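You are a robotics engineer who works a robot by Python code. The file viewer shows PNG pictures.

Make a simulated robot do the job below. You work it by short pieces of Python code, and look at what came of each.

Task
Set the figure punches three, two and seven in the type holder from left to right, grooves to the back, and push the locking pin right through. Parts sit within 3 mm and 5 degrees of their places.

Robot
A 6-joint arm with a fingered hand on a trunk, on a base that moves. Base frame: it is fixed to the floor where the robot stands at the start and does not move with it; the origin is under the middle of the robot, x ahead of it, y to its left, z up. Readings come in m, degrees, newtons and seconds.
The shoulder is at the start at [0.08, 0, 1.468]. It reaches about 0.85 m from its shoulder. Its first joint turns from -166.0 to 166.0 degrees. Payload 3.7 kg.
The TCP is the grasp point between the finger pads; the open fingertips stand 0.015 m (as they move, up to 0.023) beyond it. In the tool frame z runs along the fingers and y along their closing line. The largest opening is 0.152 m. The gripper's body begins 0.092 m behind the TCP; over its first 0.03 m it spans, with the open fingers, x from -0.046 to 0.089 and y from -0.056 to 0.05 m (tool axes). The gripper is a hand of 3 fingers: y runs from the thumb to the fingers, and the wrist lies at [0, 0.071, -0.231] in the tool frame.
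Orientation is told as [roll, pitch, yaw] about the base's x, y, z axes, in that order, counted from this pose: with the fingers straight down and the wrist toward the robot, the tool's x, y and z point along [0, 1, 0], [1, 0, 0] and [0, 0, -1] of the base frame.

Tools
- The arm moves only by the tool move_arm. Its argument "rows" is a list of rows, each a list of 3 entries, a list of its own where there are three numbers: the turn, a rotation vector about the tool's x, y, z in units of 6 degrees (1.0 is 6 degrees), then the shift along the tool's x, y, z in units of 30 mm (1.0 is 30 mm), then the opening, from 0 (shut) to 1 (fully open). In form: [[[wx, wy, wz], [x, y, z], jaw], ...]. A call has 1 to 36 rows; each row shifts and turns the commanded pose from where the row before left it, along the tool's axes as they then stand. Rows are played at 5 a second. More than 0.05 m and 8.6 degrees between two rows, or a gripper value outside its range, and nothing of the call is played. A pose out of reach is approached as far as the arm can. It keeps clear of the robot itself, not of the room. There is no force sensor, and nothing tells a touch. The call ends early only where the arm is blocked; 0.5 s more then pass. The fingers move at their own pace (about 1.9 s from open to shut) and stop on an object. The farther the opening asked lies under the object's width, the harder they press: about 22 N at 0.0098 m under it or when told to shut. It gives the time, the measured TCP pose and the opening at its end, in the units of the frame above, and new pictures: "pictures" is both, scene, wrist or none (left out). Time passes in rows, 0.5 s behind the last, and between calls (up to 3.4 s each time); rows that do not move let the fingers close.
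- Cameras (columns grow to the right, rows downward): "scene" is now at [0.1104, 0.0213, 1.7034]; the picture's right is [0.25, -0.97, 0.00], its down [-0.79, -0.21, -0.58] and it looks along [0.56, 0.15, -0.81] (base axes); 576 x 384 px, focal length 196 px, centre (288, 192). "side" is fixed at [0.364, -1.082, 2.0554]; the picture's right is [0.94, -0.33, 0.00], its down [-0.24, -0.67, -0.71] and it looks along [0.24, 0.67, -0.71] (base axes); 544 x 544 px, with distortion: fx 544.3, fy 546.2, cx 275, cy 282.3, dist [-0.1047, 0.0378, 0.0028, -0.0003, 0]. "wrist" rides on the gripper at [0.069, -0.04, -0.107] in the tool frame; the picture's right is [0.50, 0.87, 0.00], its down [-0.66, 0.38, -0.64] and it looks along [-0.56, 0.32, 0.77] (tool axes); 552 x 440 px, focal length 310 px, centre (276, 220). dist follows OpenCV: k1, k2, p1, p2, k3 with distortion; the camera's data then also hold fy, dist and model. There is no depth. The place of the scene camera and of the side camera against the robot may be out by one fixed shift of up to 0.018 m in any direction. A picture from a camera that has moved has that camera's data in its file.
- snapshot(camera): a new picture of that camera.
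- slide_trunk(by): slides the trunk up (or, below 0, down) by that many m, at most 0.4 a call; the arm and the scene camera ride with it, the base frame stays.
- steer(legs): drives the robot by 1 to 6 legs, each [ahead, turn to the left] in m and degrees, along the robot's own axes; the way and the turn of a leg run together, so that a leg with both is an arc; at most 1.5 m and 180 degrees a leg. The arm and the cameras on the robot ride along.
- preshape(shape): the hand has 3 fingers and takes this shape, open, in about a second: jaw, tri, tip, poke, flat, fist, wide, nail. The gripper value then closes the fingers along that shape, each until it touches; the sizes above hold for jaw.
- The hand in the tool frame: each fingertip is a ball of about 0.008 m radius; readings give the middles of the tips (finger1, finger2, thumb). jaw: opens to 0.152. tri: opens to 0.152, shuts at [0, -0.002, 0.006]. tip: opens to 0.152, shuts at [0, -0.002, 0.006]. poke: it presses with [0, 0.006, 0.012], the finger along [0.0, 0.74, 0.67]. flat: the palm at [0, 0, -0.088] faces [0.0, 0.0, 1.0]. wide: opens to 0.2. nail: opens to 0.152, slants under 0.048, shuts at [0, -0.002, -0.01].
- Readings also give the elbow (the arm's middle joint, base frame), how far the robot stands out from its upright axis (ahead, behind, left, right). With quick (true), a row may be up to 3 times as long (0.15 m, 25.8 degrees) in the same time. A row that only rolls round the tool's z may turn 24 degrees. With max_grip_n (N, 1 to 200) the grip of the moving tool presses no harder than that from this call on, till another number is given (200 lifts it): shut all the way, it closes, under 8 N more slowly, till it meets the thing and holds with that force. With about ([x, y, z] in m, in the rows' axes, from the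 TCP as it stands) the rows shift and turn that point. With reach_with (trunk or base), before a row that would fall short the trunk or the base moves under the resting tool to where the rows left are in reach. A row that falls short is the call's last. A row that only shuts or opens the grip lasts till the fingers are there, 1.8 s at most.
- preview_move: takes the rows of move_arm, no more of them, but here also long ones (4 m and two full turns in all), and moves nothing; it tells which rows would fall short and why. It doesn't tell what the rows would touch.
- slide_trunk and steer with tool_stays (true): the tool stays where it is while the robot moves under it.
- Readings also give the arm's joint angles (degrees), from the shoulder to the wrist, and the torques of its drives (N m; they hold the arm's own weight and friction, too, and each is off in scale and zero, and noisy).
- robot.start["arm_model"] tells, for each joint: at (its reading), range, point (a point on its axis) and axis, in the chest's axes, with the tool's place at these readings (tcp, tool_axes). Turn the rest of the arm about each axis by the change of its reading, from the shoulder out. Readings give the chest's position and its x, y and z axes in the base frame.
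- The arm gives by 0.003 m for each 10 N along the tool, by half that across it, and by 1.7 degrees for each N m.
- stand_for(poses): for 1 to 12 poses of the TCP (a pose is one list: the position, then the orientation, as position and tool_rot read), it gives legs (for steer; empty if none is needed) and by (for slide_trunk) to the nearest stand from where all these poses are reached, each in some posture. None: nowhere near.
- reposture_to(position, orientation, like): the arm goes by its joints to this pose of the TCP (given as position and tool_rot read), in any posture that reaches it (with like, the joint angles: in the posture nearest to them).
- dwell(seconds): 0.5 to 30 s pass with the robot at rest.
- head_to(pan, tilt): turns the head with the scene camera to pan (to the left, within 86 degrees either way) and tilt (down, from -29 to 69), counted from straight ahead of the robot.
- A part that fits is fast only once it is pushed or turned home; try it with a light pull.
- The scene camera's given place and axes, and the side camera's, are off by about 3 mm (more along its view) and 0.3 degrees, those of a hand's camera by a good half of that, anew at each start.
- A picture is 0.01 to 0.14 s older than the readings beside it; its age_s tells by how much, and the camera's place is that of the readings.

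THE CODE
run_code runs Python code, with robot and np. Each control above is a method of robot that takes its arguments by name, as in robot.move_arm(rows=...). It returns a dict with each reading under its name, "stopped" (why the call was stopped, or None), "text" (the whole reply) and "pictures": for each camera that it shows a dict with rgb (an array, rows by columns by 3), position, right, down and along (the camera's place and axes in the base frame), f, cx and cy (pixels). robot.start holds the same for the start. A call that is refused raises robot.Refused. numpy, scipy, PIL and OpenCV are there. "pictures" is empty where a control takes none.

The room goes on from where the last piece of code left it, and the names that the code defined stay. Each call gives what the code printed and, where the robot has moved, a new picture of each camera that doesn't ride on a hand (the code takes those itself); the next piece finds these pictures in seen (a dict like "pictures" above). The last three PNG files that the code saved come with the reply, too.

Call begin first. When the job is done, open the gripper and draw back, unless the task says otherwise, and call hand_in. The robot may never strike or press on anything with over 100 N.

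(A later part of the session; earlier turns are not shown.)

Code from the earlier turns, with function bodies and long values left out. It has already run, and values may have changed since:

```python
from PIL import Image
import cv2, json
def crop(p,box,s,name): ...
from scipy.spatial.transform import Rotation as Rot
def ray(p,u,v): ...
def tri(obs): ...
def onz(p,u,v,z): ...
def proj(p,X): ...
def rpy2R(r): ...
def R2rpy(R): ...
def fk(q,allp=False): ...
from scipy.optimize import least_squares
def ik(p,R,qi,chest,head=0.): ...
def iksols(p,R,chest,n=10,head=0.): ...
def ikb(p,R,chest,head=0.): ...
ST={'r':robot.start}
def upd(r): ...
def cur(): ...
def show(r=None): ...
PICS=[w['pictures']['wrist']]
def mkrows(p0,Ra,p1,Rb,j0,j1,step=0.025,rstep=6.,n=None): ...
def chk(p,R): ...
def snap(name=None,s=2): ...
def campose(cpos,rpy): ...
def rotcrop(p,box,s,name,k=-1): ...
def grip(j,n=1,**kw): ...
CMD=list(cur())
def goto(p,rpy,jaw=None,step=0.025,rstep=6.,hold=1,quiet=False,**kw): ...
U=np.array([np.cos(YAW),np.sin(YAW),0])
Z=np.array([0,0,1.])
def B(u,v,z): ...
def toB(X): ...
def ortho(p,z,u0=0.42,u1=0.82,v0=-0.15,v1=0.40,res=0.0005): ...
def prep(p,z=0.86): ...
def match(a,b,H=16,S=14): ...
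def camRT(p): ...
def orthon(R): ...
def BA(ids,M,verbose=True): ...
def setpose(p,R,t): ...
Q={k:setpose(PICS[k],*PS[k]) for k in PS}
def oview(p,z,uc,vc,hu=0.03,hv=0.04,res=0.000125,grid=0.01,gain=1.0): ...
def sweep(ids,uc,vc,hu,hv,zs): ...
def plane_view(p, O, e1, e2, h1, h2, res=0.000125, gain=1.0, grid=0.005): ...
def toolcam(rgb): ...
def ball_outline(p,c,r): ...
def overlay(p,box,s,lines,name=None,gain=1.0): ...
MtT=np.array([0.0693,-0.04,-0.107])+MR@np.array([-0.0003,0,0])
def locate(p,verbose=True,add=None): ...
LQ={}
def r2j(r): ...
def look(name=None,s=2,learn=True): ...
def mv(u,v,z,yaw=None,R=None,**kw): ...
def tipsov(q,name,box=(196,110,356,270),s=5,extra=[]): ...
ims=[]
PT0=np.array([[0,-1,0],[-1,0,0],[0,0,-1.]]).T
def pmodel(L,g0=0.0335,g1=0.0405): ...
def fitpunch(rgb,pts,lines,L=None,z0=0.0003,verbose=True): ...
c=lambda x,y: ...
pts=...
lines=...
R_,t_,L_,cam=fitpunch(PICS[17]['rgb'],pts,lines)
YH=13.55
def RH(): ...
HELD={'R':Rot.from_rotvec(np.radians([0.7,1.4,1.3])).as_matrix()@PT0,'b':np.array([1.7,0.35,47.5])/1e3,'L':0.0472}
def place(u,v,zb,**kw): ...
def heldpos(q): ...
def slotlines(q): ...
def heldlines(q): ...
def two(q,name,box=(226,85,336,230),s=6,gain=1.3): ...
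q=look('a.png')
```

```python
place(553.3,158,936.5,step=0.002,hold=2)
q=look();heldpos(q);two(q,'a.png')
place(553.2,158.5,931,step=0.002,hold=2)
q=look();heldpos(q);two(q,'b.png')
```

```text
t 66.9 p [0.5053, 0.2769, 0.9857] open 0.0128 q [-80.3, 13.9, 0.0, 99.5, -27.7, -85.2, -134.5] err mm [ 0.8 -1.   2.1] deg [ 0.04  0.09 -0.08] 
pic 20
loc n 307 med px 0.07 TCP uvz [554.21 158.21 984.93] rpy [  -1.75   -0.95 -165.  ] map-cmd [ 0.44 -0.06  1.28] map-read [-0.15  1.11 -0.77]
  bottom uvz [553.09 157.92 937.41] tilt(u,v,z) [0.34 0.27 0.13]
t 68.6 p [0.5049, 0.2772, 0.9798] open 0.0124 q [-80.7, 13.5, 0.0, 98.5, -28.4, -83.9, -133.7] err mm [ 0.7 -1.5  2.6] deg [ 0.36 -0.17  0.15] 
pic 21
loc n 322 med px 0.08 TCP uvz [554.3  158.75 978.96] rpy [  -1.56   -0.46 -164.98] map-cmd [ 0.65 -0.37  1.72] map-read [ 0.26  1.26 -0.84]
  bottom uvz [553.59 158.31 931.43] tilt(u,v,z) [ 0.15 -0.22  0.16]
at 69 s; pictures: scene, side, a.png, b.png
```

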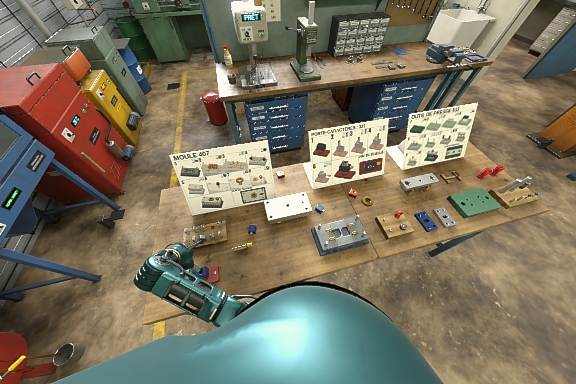

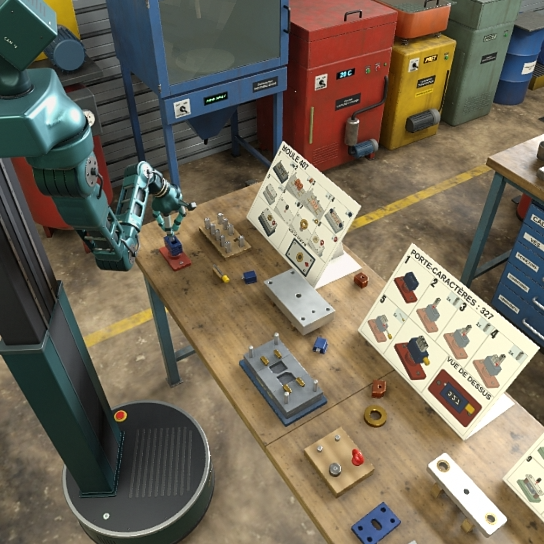

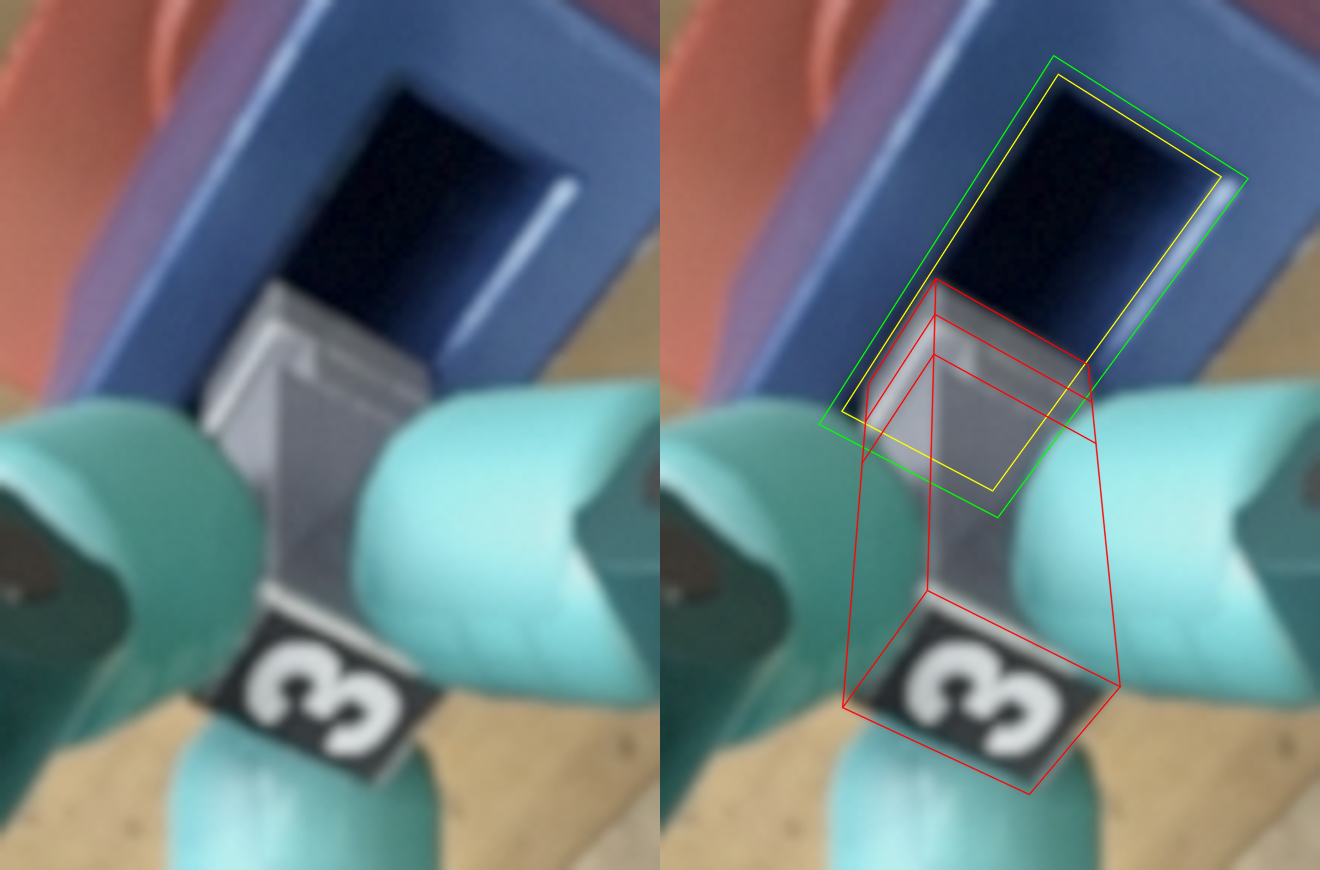

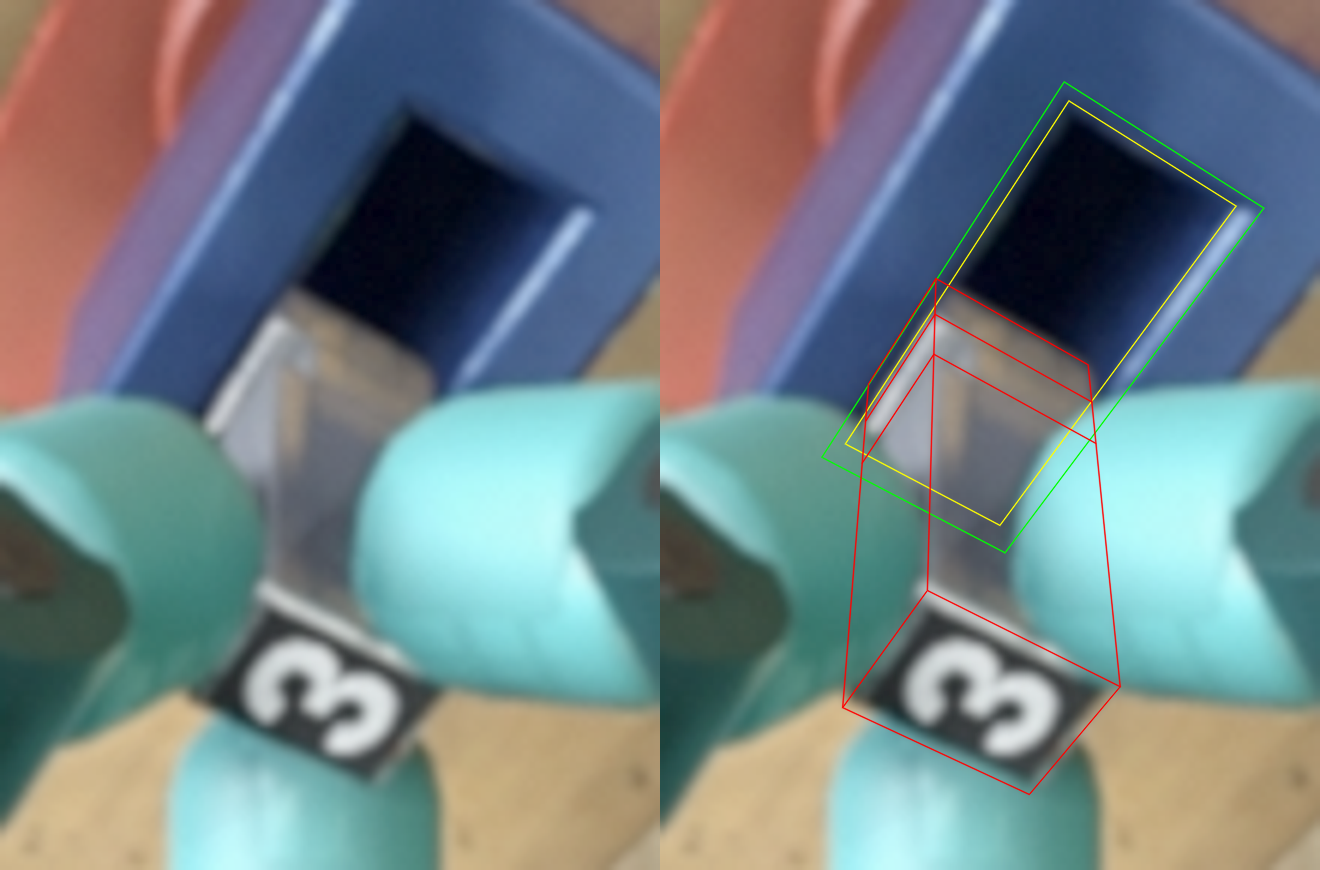

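```python
place(553.0,159,920,step=0.002,hold=0)
place(553.0,162.7,919,step=0.001,hold=2)
q=look();heldpos(q);two(q,'a.png',box=(226,100,336,245))
```

```text
t 70.3 p [0.5029, 0.2796, 0.9679] open 0.0123 q [-81.0, 13.6, 0.0, 95.9, -28.9, -82.2, -132.2] err mm [-0.7  0.2  2.1] deg [ 0.13 -0.26  0.01] 
t 72.0 p [0.5026, 0.2825, 0.9653] open 0.0123 q [-81.4, 13.9, 0.0, 95.1, -29.1, -81.9, -131.6] err mm [-0.2 -0.5  0.5] deg [ 0.15 -0.36  0.01] 
pic 22
loc n 287 med px 0.09 TCP uvz [554.07 164.01 966.  ] rpy [  -1.29   -0.59 -165.29] map-cmd [0.82 0.37 1.2 ] map-read [1.08 0.84 0.7 ]
  bottom uvz [553.25 163.35 918.48] tilt(u,v,z) [-0.12 -0.1  -0.15]
at 72 s; pictures: scene, side, a.png
```

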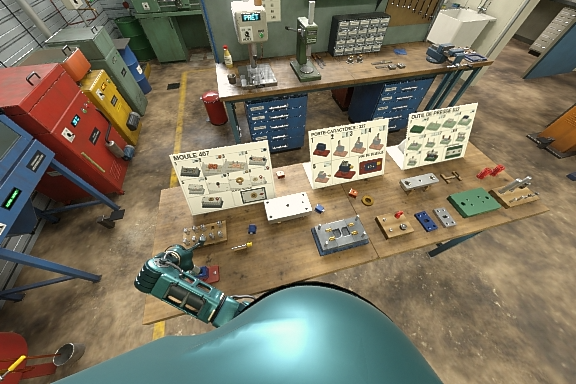

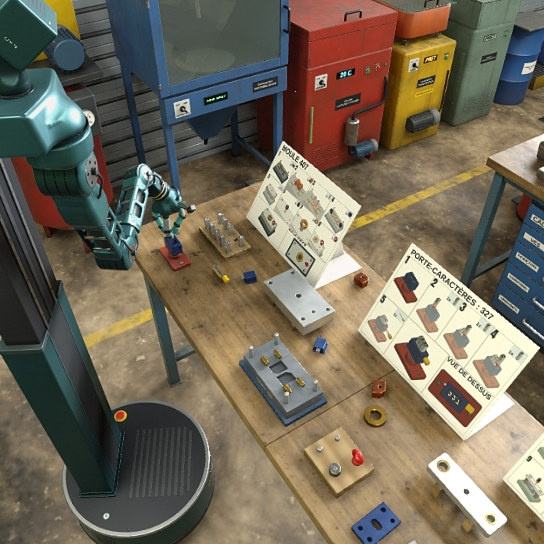

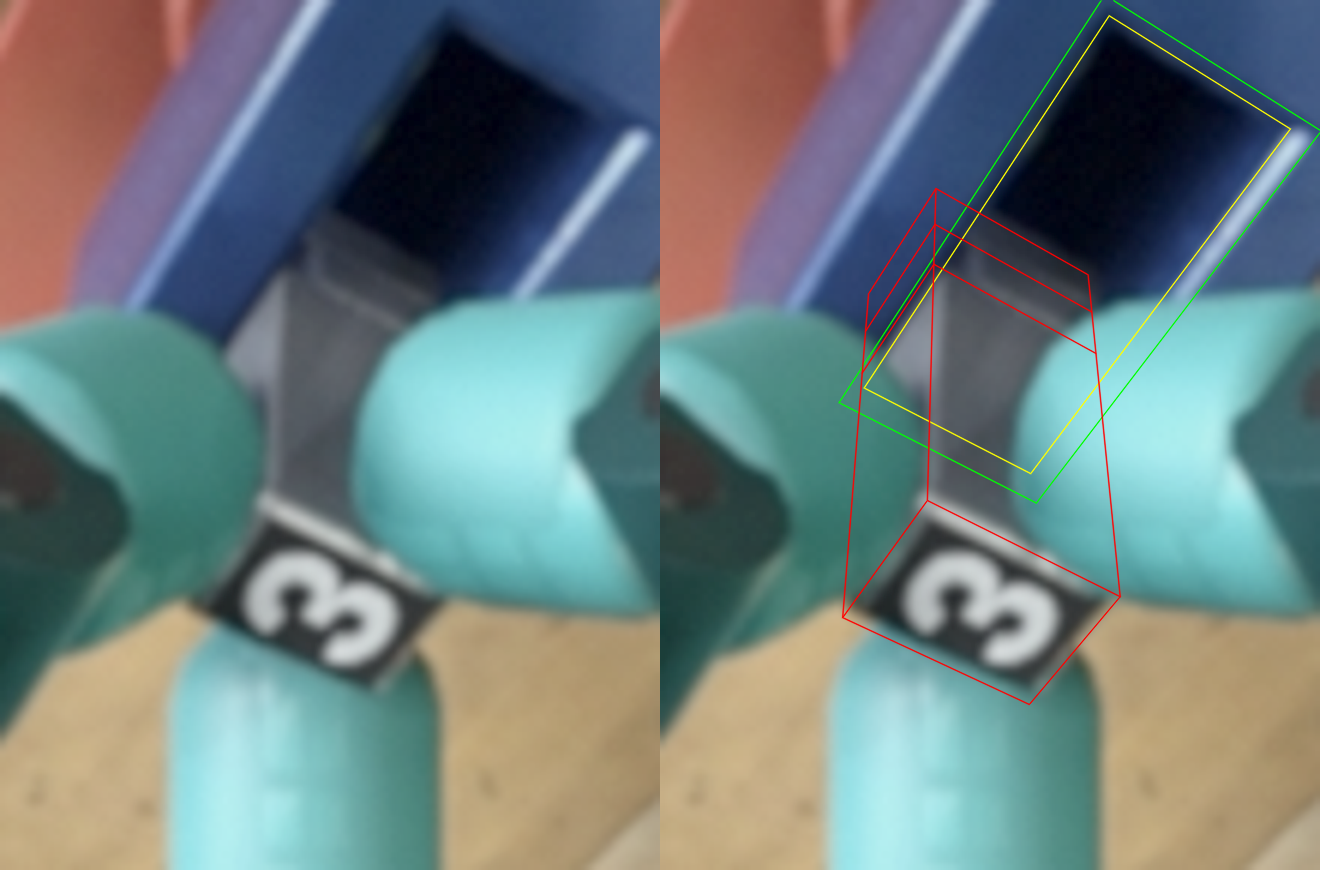

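```python
def track(ref,p,box,S=8,up=4):
    g=lambda x:cv2.resize(np.asarray(x['rgb']).astype(np.float32).sum(2),None,fx=up,fy=up,interpolation=cv2.INTER_CUBIC)
    a,b=g(ref),g(p);x0,y0,x1,y1=[int(v*up) for v in box]
    c=cv2.matchTemplate(b[y0-S*up:y1+S*up,x0-S*up:x1+S*up],a[y0:y1,x0:x1],cv2.TM_CCOEFF_NORMED);j,i=np.unravel_index(c.argmax(),c.shape)
    return (i/up-S,j/up-S,round(float(c.max()),2))
DB=(268,193,291,209)
for k in range(18,23): print(k,track(PICS[17],PICS[k],DB))
place(553.0,163.2,915,step=0.0015,hold=2)
q=look();heldpos(q);print(track(PICS[17],q,DB),ST['r']['joint torques'])
place(553.0,163.2,913,step=0.001,hold=2)
q=look(learn=False);heldpos(q);print(track(PICS[17],q,DB),ST['r']['joint torques']);two(q,'a.png',box=(226,100,336,245))
```

```text
18 (np.float64(0.25), np.float64(-0.25), 0.99)
19 (np.float64(0.25), np.float64(-0.25), 0.99)
20 (np.float64(0.25), np.float64(0.0), 0.99)
21 (np.float64(0.0), np.float64(-0.25), 0.99)
22 (np.float64(0.0), np.float64(0.0), 0.98)
t 73.5 p [0.5034, 0.2836, 0.963] open 0.0124 q [-81.1, 14.0, 0.0, 94.4, -28.6, -81.5, -131.6] err mm [0.8 0.9 1.7] deg [ 0.    0.12 -0.14] 
pic 23
loc n 248 med px 0.08 TCP uvz [554.27 163.82 962.75] rpy [  -1.36   -1.07 -165.3 ] map-cmd [1.19 0.42 1.43] map-read [ 0.26 -0.24 -0.25]
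  bottom uvz [553.05 163.2  915.23] tilt(u,v,z) [-0.06  0.38 -0.16]
(np.float64(0.25), np.float64(0.25), 0.99) [0.86, 13.19, 0.81, 11.8, -0.64, 0.74, 0.26]
t 75.0 p [0.5022, 0.2819, 0.9606] open 0.0129 q [-81.4, 13.7, 0.0, 94.3, -29.3, -81.0, -131.1] err mm [-0.1 -0.7  1.5] deg [-0.18 -0.15 -0.39] 
pic 24
loc n 279 med px 0.1 TCP uvz [553.37 163.41 960.61] rpy [  -1.2    -0.54 -165.3 ] map-cmd [0.66 0.06 1.52] map-read [0.91 0.74 0.01]
  bottom uvz [552.59 162.68 913.09] tilt(u,v,z) [-0.2  -0.15 -0.15]
(np.float64(0.5), np.float64(0.5), 0.99) [1.31, 12.94, 0.52, 10.28, -0.54, 0.68, 0.24]
at 75 s; pictures: scene, side, a.png
```

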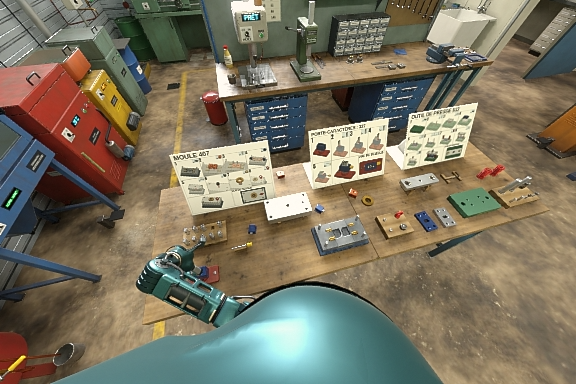

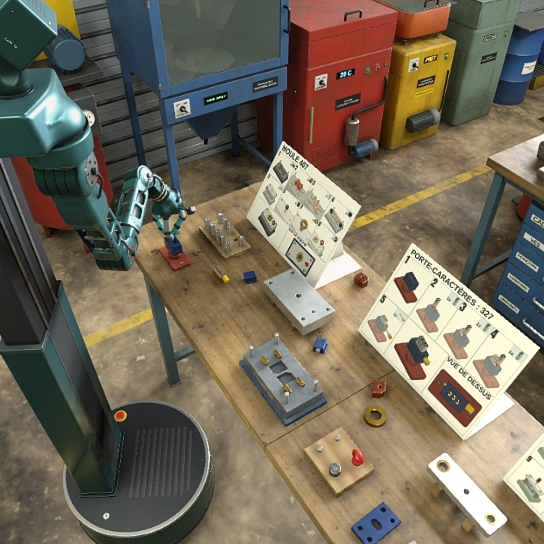

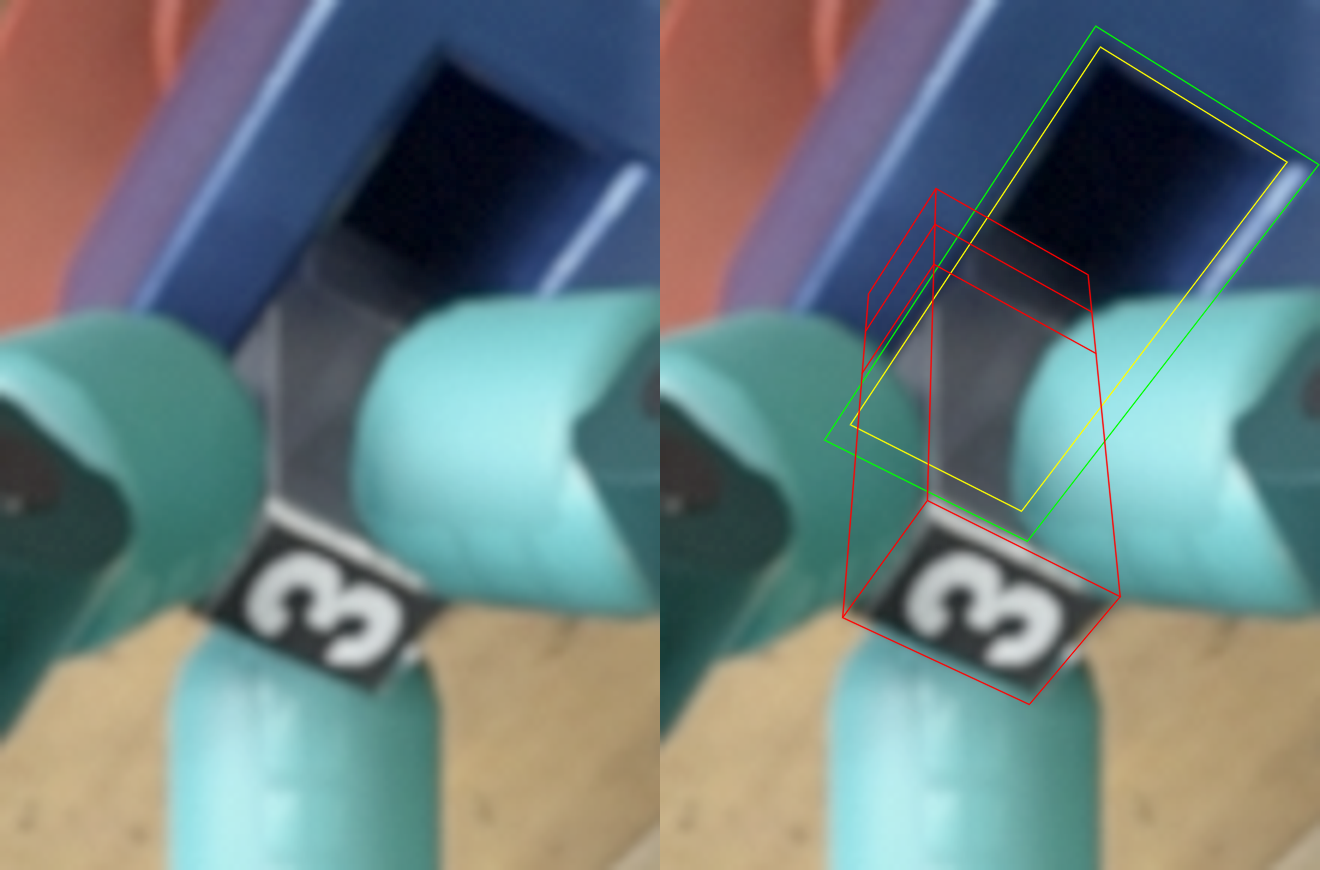

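```python
place(553.0,163.8,911.5,step=0.001,hold=2)
q=look(learn=False);heldpos(q);print(track(PICS[17],q,DB),ST['r']['joint torques'],ST['r']['fingertips']);two(q,'a.png',box=(226,100,336,245))
```

```text
t 76.3 p [0.5022, 0.2823, 0.9603] open 0.0129 q [-81.4, 13.7, 0.0, 94.1, -29.3, -80.9, -131.0] err mm [ 0.  -0.9  2.7] deg [-0.18 -0.15 -0.39] 
pic 25
loc n 260 med px 0.08 TCP uvz [553.42 163.79 960.29] rpy [  -1.23   -0.51 -165.3 ] map-cmd [ 0.71 -0.15  2.69] map-read [ 0.88  0.73 -0.01]
  bottom uvz [552.67 163.09 912.77] tilt(u,v,z) [-0.17 -0.18 -0.16]
(np.float64(0.5), np.float64(1.0), 0.98) [1.3, 11.11, 0.98, 9.54, -0.54, 0.54, 0.25] [[0.0106, 0.0071, 0.0044], [-0.012, 0.007, 0.0056], [0.0, -0.0126, 0.0045]]
at 76 s; pictures: scene, side, a.png
```

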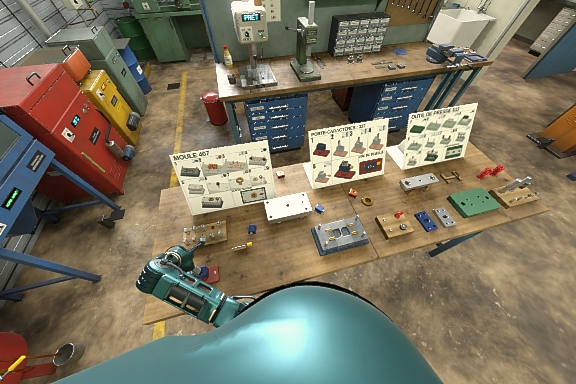

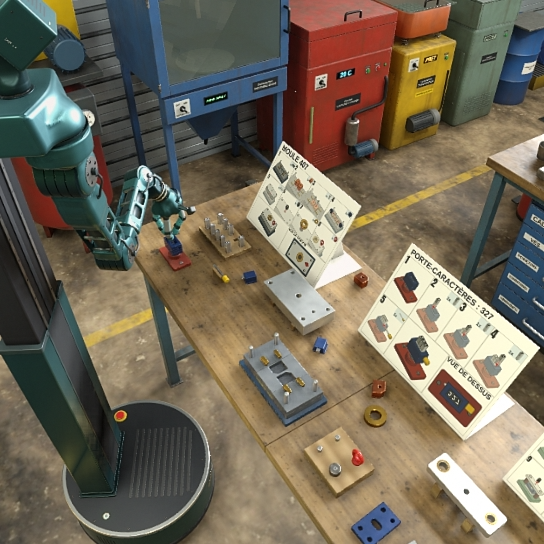

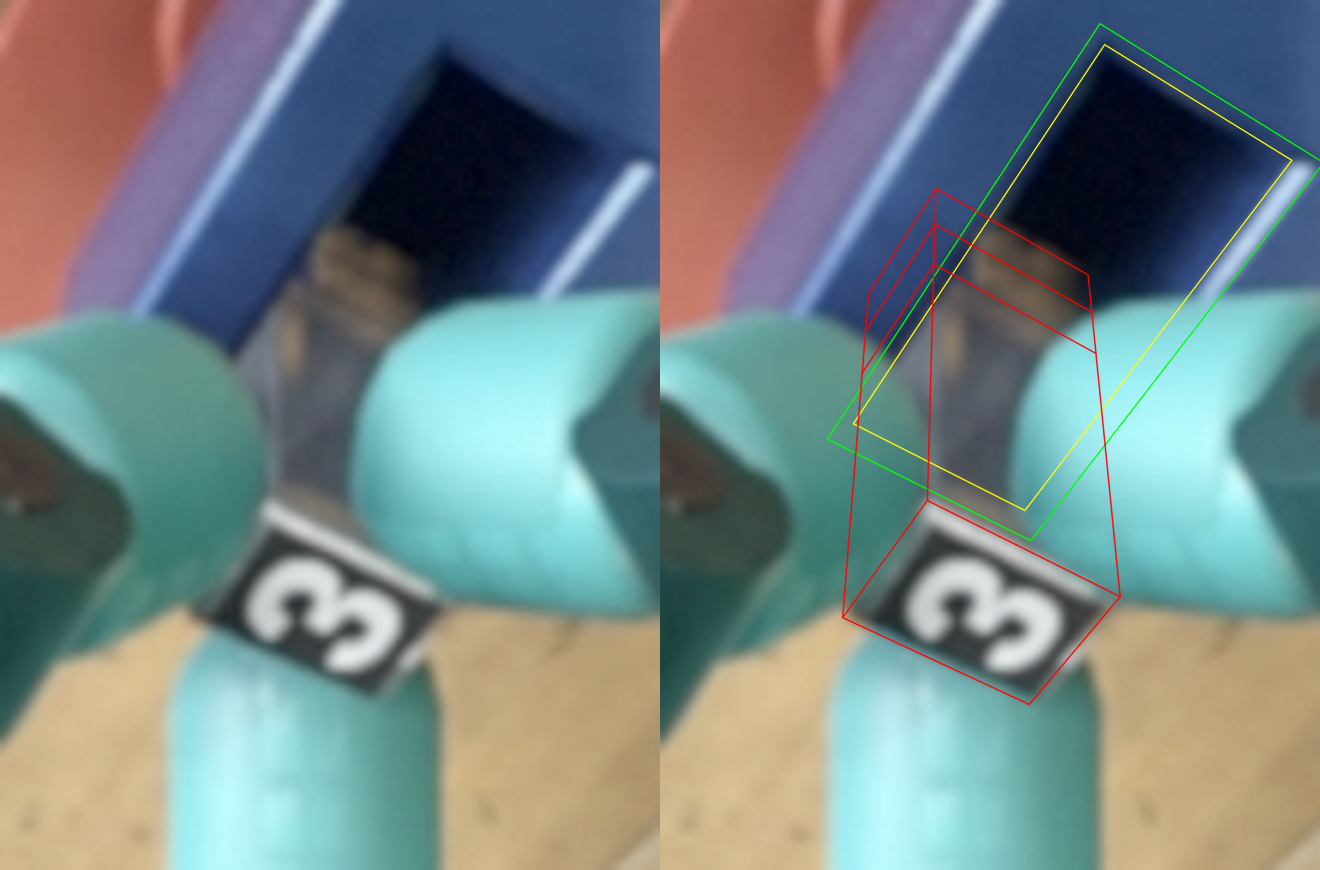

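```python
goto(CMD[0]+[0,0,0.001],CMD[1],hold=1)
r=grip(r2j(0.020),3)
q=look(learn=False);two(q,'a.png',box=(226,100,336,245))
goto(CMD[0]+[0,0,0.035],CMD[1],step=0.006,hold=2)
q=look('b.png');qa=q
```

```text
t 77.2 p [0.5022, 0.2823, 0.9603] open 0.013 q [-81.4, 13.7, 0.0, 94.1, -29.3, -80.9, -131.0] err mm [ 0.  -0.9  1.7] deg [-0.18 -0.15 -0.39] 
open 0.0247 tips [[0.0169, 0.0093, 0.0061], [-0.017, 0.0104, 0.0061], [-0.0004, -0.0195, 0.0061]] p [0.5021, 0.2824, 0.9601] [-1.2, -0.6, -165.4] None
pic 26
loc n 263 med px 0.08 TCP uvz [553.41 163.88 960.16] rpy [  -1.21   -0.55 -165.31] map-cmd [ 0.7  -0.07  1.57] map-read [0.94 0.7  0.06]
t 80.4 p [0.5019, 0.283, 0.9948] open 0.0243 q [-81.3, 15.1, 0.0, 99.8, -28.8, -87.0, -134.5] err mm [-0.3 -0.2  1.2] deg [-0.21 -0.05 -0.39] 
pic 27
loc n 309 med px 0.08 TCP uvz [553.97 163.39 994.54] rpy [  -1.23   -0.55 -165.32] map-cmd [ 1.26 -0.56  0.94] map-read [ 1.56 -0.42 -0.26]
at 80 s; pictures: scene, side, a.png, b.png
```

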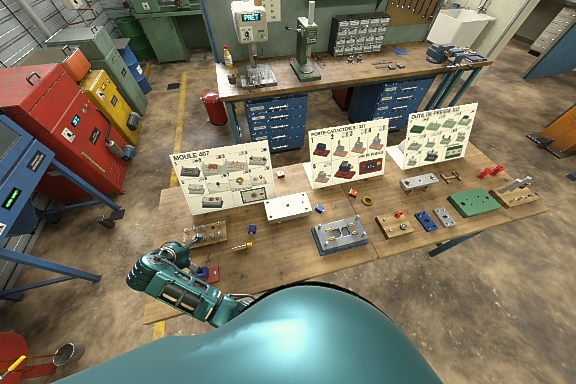

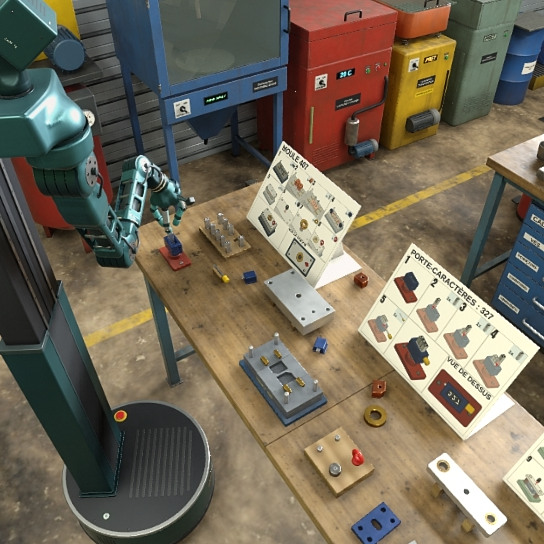

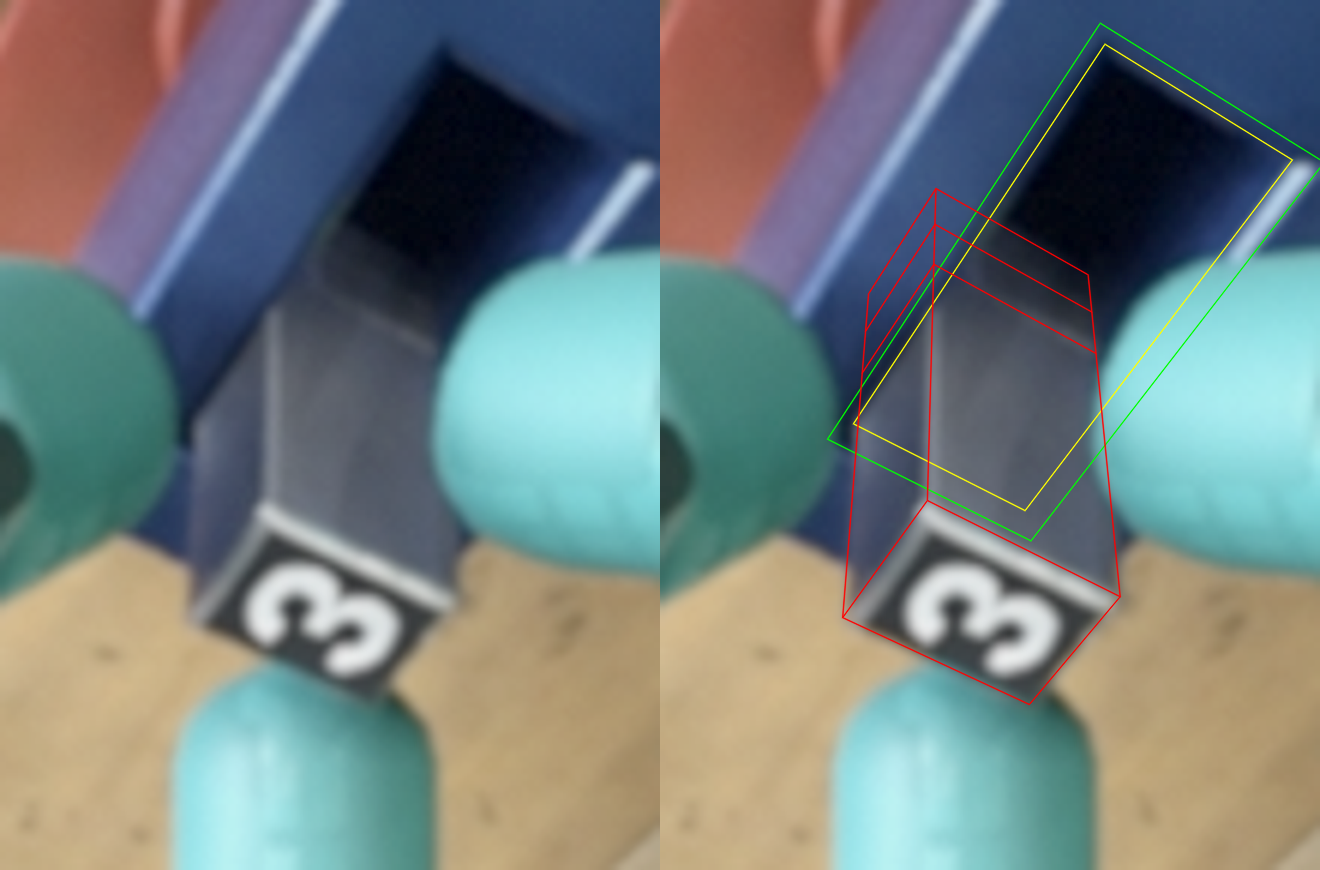

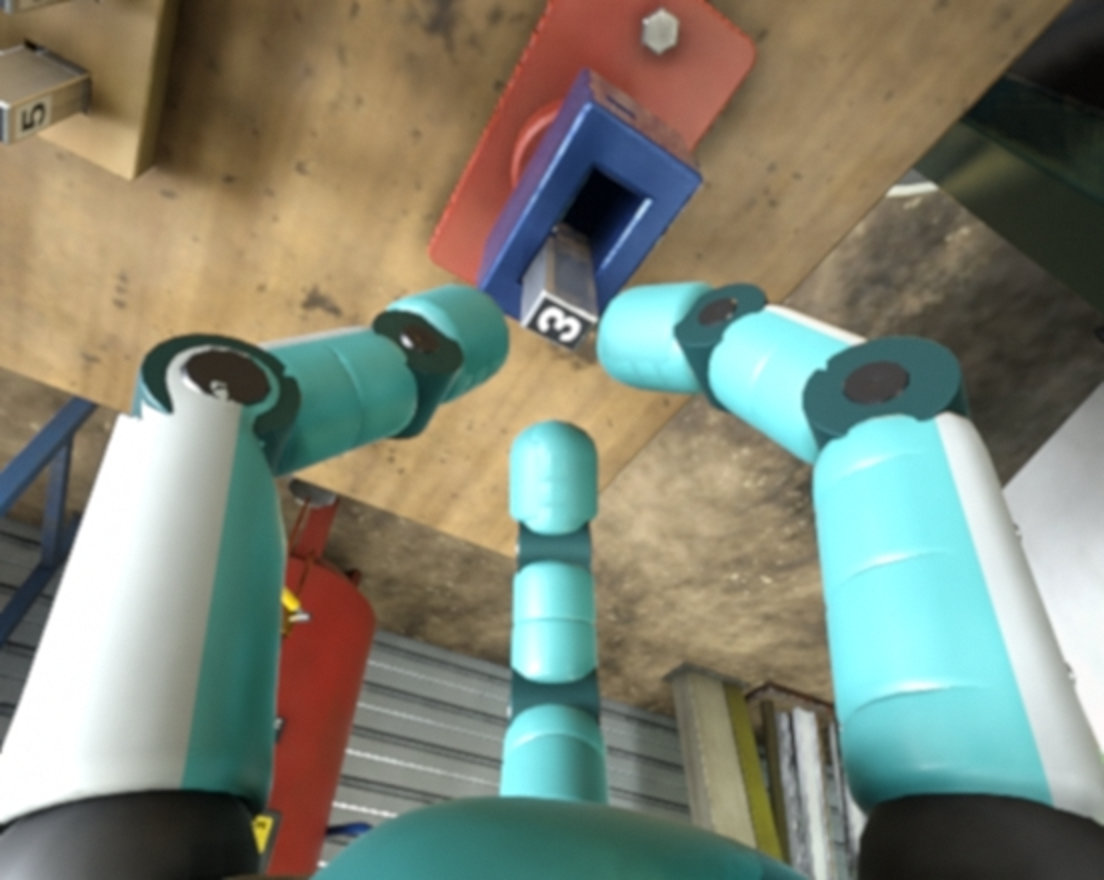

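```python
mv(540,195,1000,yaw=180,hold=2);qb=look()
mv(570,135,1000,yaw=180,hold=2);qc=look()
Q['a'],Q['b'],Q['c']=qa,qb,qc
zz=sweep(['a','b'],0.553,0.1628,0.005,0.004,np.arange(0.955,0.966,0.00025));print(zz)
Image.fromarray(np.vstack([np.hstack([oview(q,z,0.553,0.155,0.014,0.021,res=0.0001,grid=0.005,gain=1.4) for q in (qa,qb,qc)]) for z in (zz[0],0.937)])).save('a.png')
crop(qb,(0,0,552,440),2,'b.png')
```

```text
t 81.5 p [0.4803, 0.3109, 1.0017] open 0.0243 q [-87.8, 21.2, 0.0, 91.7, -38.0, -96.4, -118.2] err mm [-1.2  0.   2.6] deg [-0.07 -0.09 -0.21] 
pic 28
loc n 282 med px 0.07 TCP uvz [ 539.39  195.5  1001.21] rpy [  -0.1     0.05 -179.89] map-cmd [ 0.65 -0.06  2.15] map-read [ 1.81 -0.32 -0.49]
t 82.7 p [0.5239, 0.258, 0.9992] open 0.0243 q [-79.0, 15.9, 0.0, 99.8, -34.9, -93.8, -126.4] err mm [-0.9 -0.8  1.4] deg [ 0.03 -0.04  0.01] 
pic 29
loc n 324 med px 0.07 TCP uvz [ 569.19  134.55 1000.39] rpy [  -0.07    0.01 -179.76] map-cmd [-0.16 -0.5   2.54] map-read [0.92 0.03 1.19]
(np.float64(0.9622499999999992), np.float64(0.9939200707787204))
at 83 s; pictures: scene, side, a.png, b.png
```

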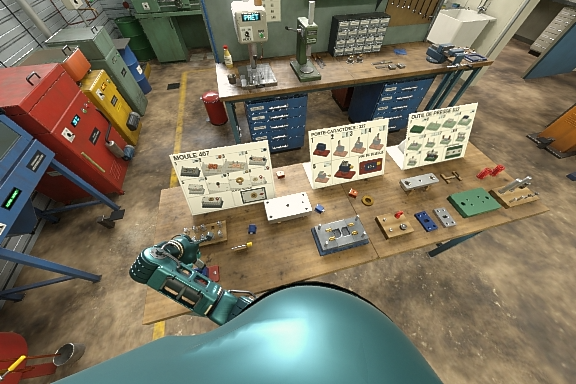

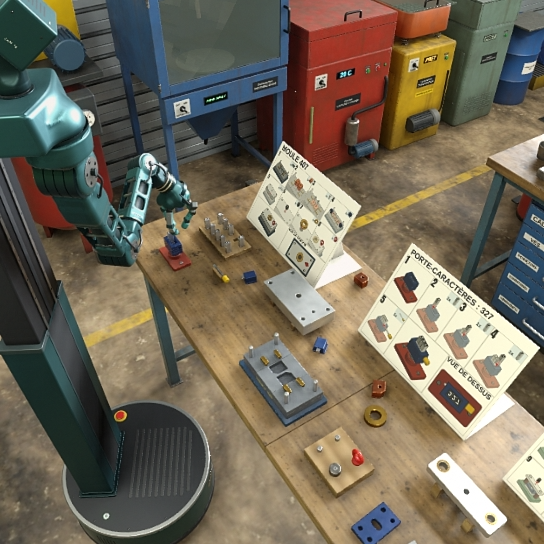

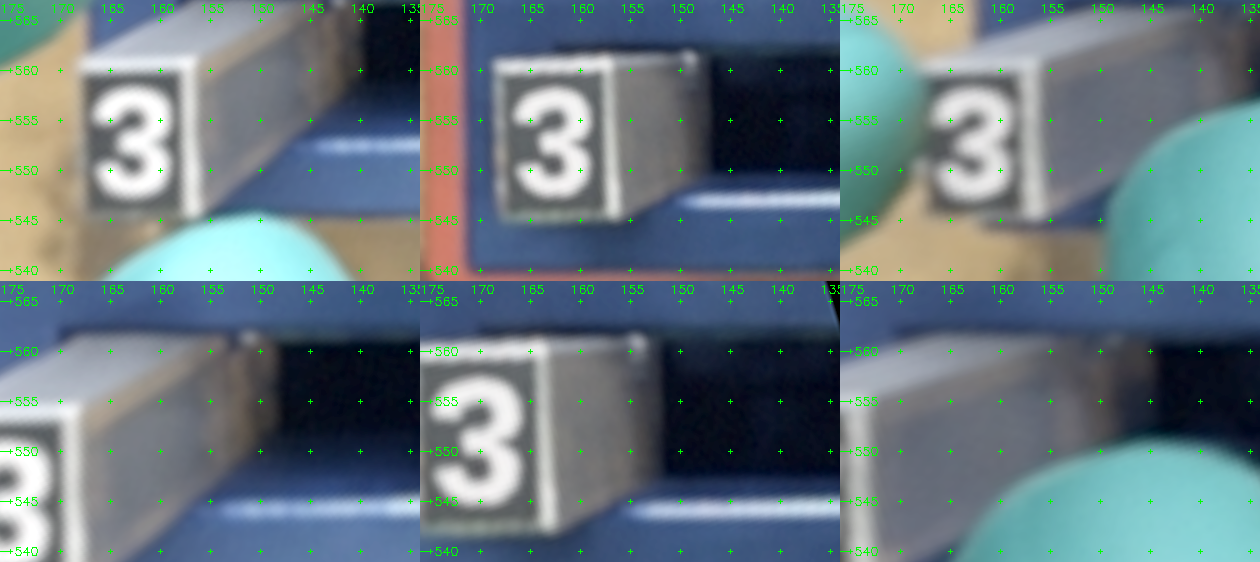

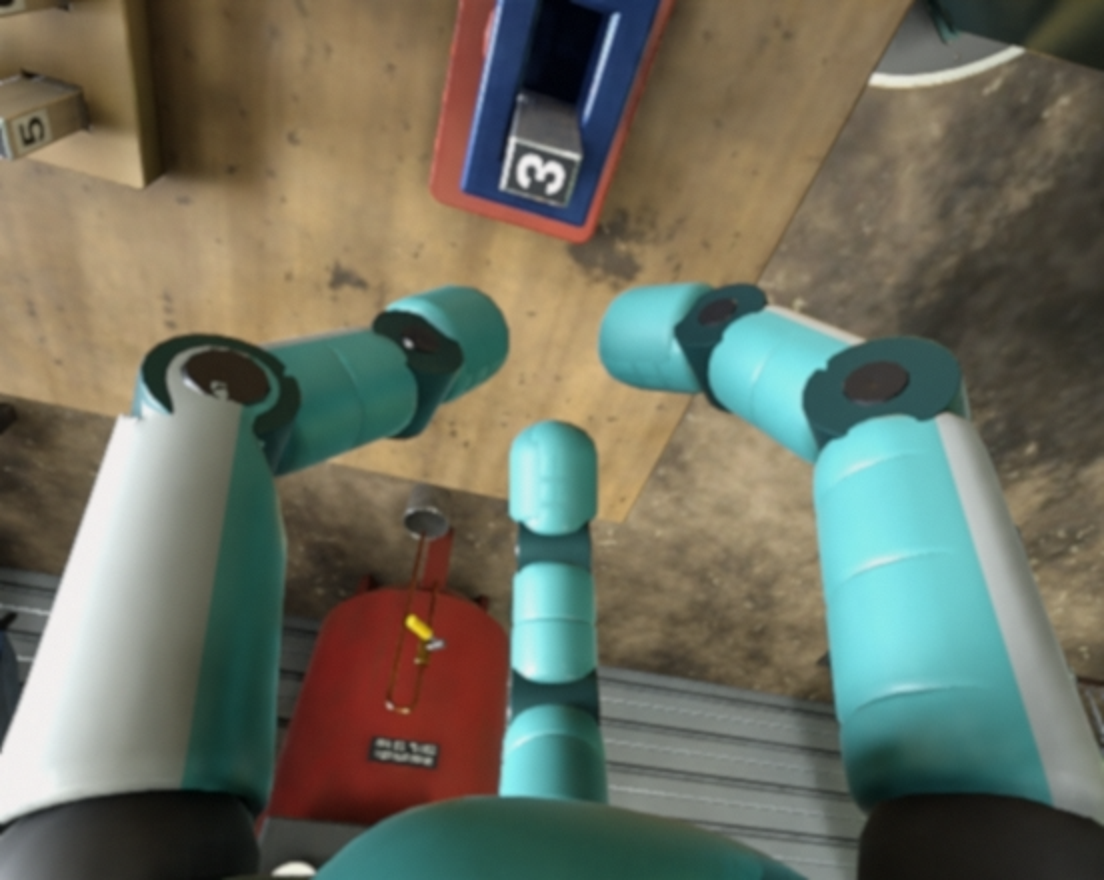

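```python
for k in 'abc': Q.pop(k)
mv(660,141,1000,hold=0,step=0.03)
mv(757.8,141.7,960,step=0.025,hold=1)
q=look()
mv(757.8,141.7,934,step=0.008,hold=2)
q=look();q2a=q
im=oview(q,0.916,0.7575,0.1415,0.014,0.014,res=0.00007,grid=0.005)
mv(757.8,141.7,921,step=0.004,hold=2)
q=look('b.png')
Image.fromarray(np.hstack([im,oview(q,0.916,0.7575,0.1415,0.014,0.014,res=0.00007,grid=0.005)])).save('a.png')
```

```text
t 84.1 p [0.612, 0.2854, 0.999] open 0.0243 q [-69.0, 25.5, 0.0, 84.0, -24.8, -78.1, -142.0] err mm [0.1 0.1 1.5] deg [-0.23  0.    0.04] 
t 85.8 p [0.7062, 0.3066, 0.9588] open 0.0243 q [-62.1, 42.1, 0.0, 44.9, -25.3, -54.9, -138.4] err mm [-0.9 -1.2  1.3] deg [-0.23  0.   -0.06] 
pic 30
loc n 213 med px 0.06 TCP uvz [757.3  141.82 959.56] rpy [   0.18   -0.27 -166.58] map-cmd [-0.65 -0.38  2.1 ] map-read [0.48 0.62 0.76]
t 87.1 p [0.7061, 0.3068, 0.9341] open 0.0243 q [-62.1, 43.4, 0.0, 36.4, -28.2, -47.8, -133.9] err mm [-1.5 -1.   2.2] deg [ 0.06 -0.26  0.06] 
pic 31
loc n 216 med px 0.05 TCP uvz [757.08 141.1  933.94] rpy [  -0.17    0.38 -166.61] map-cmd [-1.37 -0.97  2.03] map-read [ 0.31 -0.32 -0.16]
t 88.4 p [0.7069, 0.309, 0.9211] open 0.0243 q [-62.0, 48.0, 0.0, 24.1, -31.4, -41.3, -128.9] err mm [-1.3  0.4  2.1] deg [ 0.29 -0.08 -0.05] 
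pic 32
loc n 176 med px 0.05 TCP uvz [758.93 142.71 921.01] rpy [  -0.27   -0.13 -166.61] map-cmd [-0.24  0.04  2.04] map-read [ 0.88 -0.68 -0.09]
at 88 s; pictures: scene, side, b.png, a.png
```

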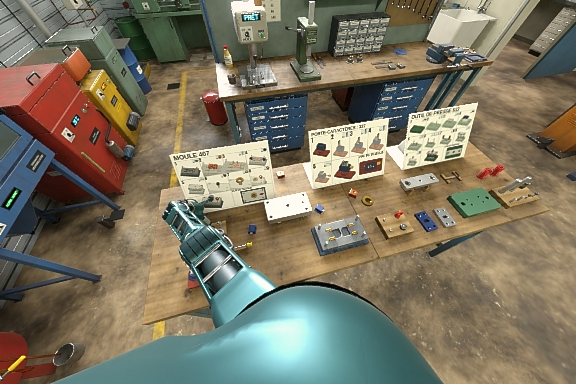

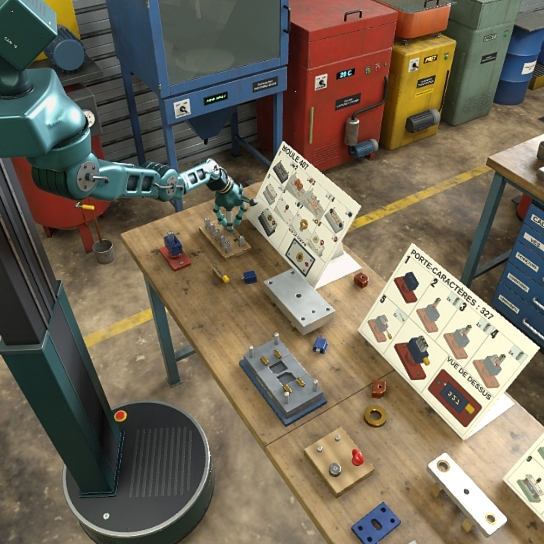

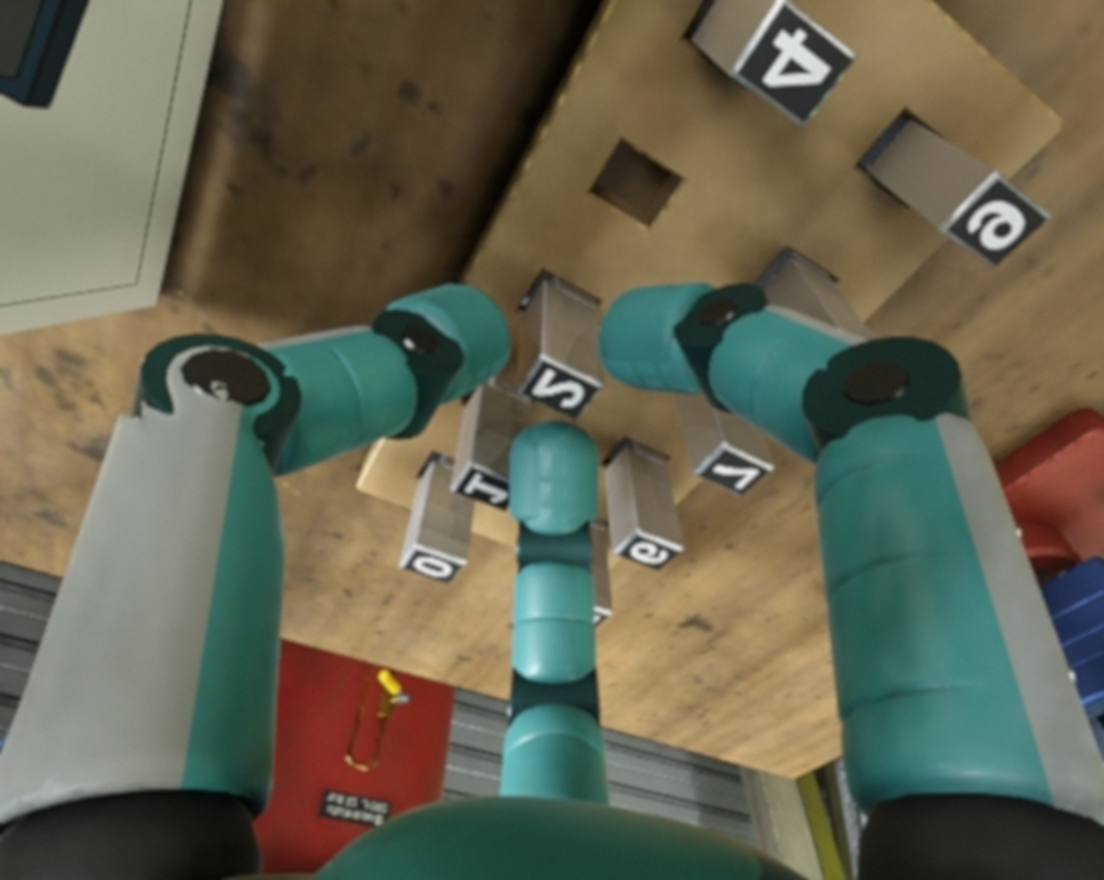

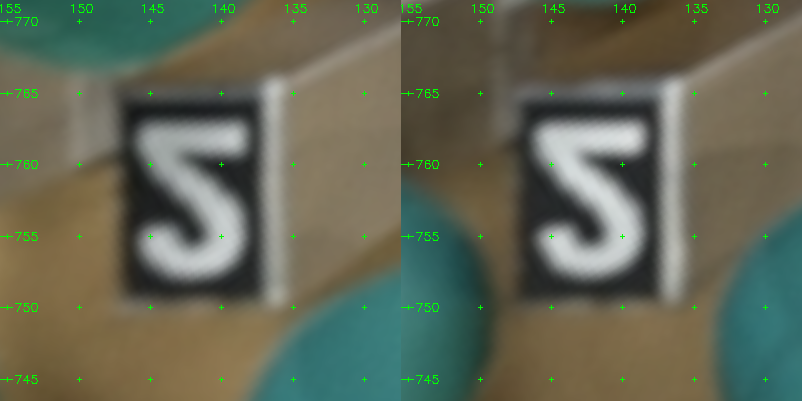

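```python
mv(757.6,142.2,918.2,step=0.001,hold=2)
q=look()
b=toB(q['T'][0])*1e3
if np.abs(b-[757.6,142.2,918.2]).max()>0.5:
    mv(757.6,142.2,918.2,step=0.001,hold=2);q=look()
q2pre=q
r=grip(0.0,2,max_grip_n=10);r=grip(0.0,2)
q=look(learn=False);q2post=q
Image.fromarray(np.hstack([overlay(p,(236,115,326,230),6,[]) for p in (q2pre,q2post)])).save('a.png')
goto(CMD[0]+[0,0,0.006],CMD[1],step=0.002,hold=2)
p=snap();print(track(q2post,p,(268,190,291,206)),ST['r']['fingertips']);crop(p,(236,115,326,230),6,'b.png')
```

```text
t 89.7 p [0.7074, 0.3075, 0.9165] open 0.0243 q [-62.1, 50.0, 0.0, 18.8, -33.8, -38.9, -126.1] err mm [ 0.4 -0.3  0.3] deg [ 0.02  0.08 -0.06] 
pic 33
loc n 175 med px 0.05 TCP uvz [758.16 142.02 917.44] rpy [   0.19   -0.26 -166.62] map-cmd [ 0.32 -0.14  1.29] map-read [-0.04  0.21  0.94]
t 90.4 p [0.7051, 0.3066, 0.9172] open 0.0243 q [-62.4, 47.7, 0.0, 23.9, -32.8, -41.2, -127.7] err mm [-1.3 -1.2  0.3] deg [-0.21 -0.22 -0.08] 
pic 34
loc n 188 med px 0.05 TCP uvz [756.54 142.06 918.36] rpy [   0.37    0.22 -166.64] map-cmd [-0.75 -0.28  1.44] map-read [0.78 0.61 1.16]
open 0.0102 tips [[0.0117, 0.0075, 0.0057], [-0.0131, 0.0068, 0.0056], [0.0005, -0.0124, 0.0045]] p [0.7054, 0.3069, 0.9168] [0.3, 0.3, -166.7] None
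open 0.0102 tips [[0.0117, 0.0075, 0.0057], [-0.0131, 0.0068, 0.0056], [0.0005, -0.0124, 0.0045]] p [0.7055, 0.307, 0.9169] [0.3, 0.3, -166.7] None
pic 35
loc n 151 med px 0.04 TCP uvz [757.11 142.39 918.04] rpy [   0.36    0.2  -166.59] map-cmd [-0.18  0.05  1.13] map-read [0.88 0.64 1.14]
t 93.6 p [0.7069, 0.3075, 0.9227] open 0.0102 q [-62.3, 46.2, 0.0, 28.5, -31.0, -43.7, -130.2] err mm [ 0.5 -0.3 -0.2] deg [-0.21 -0.22 -0.08] 
pic 36
(np.float64(0.0), np.float64(0.0), 1.0) [[0.0117, 0.0075, 0.0057], [-0.0131, 0.0068, 0.0056], [0.0005, -0.0124, 0.0045]]
at 94 s; pictures: scene, side, a.png, b.png
```

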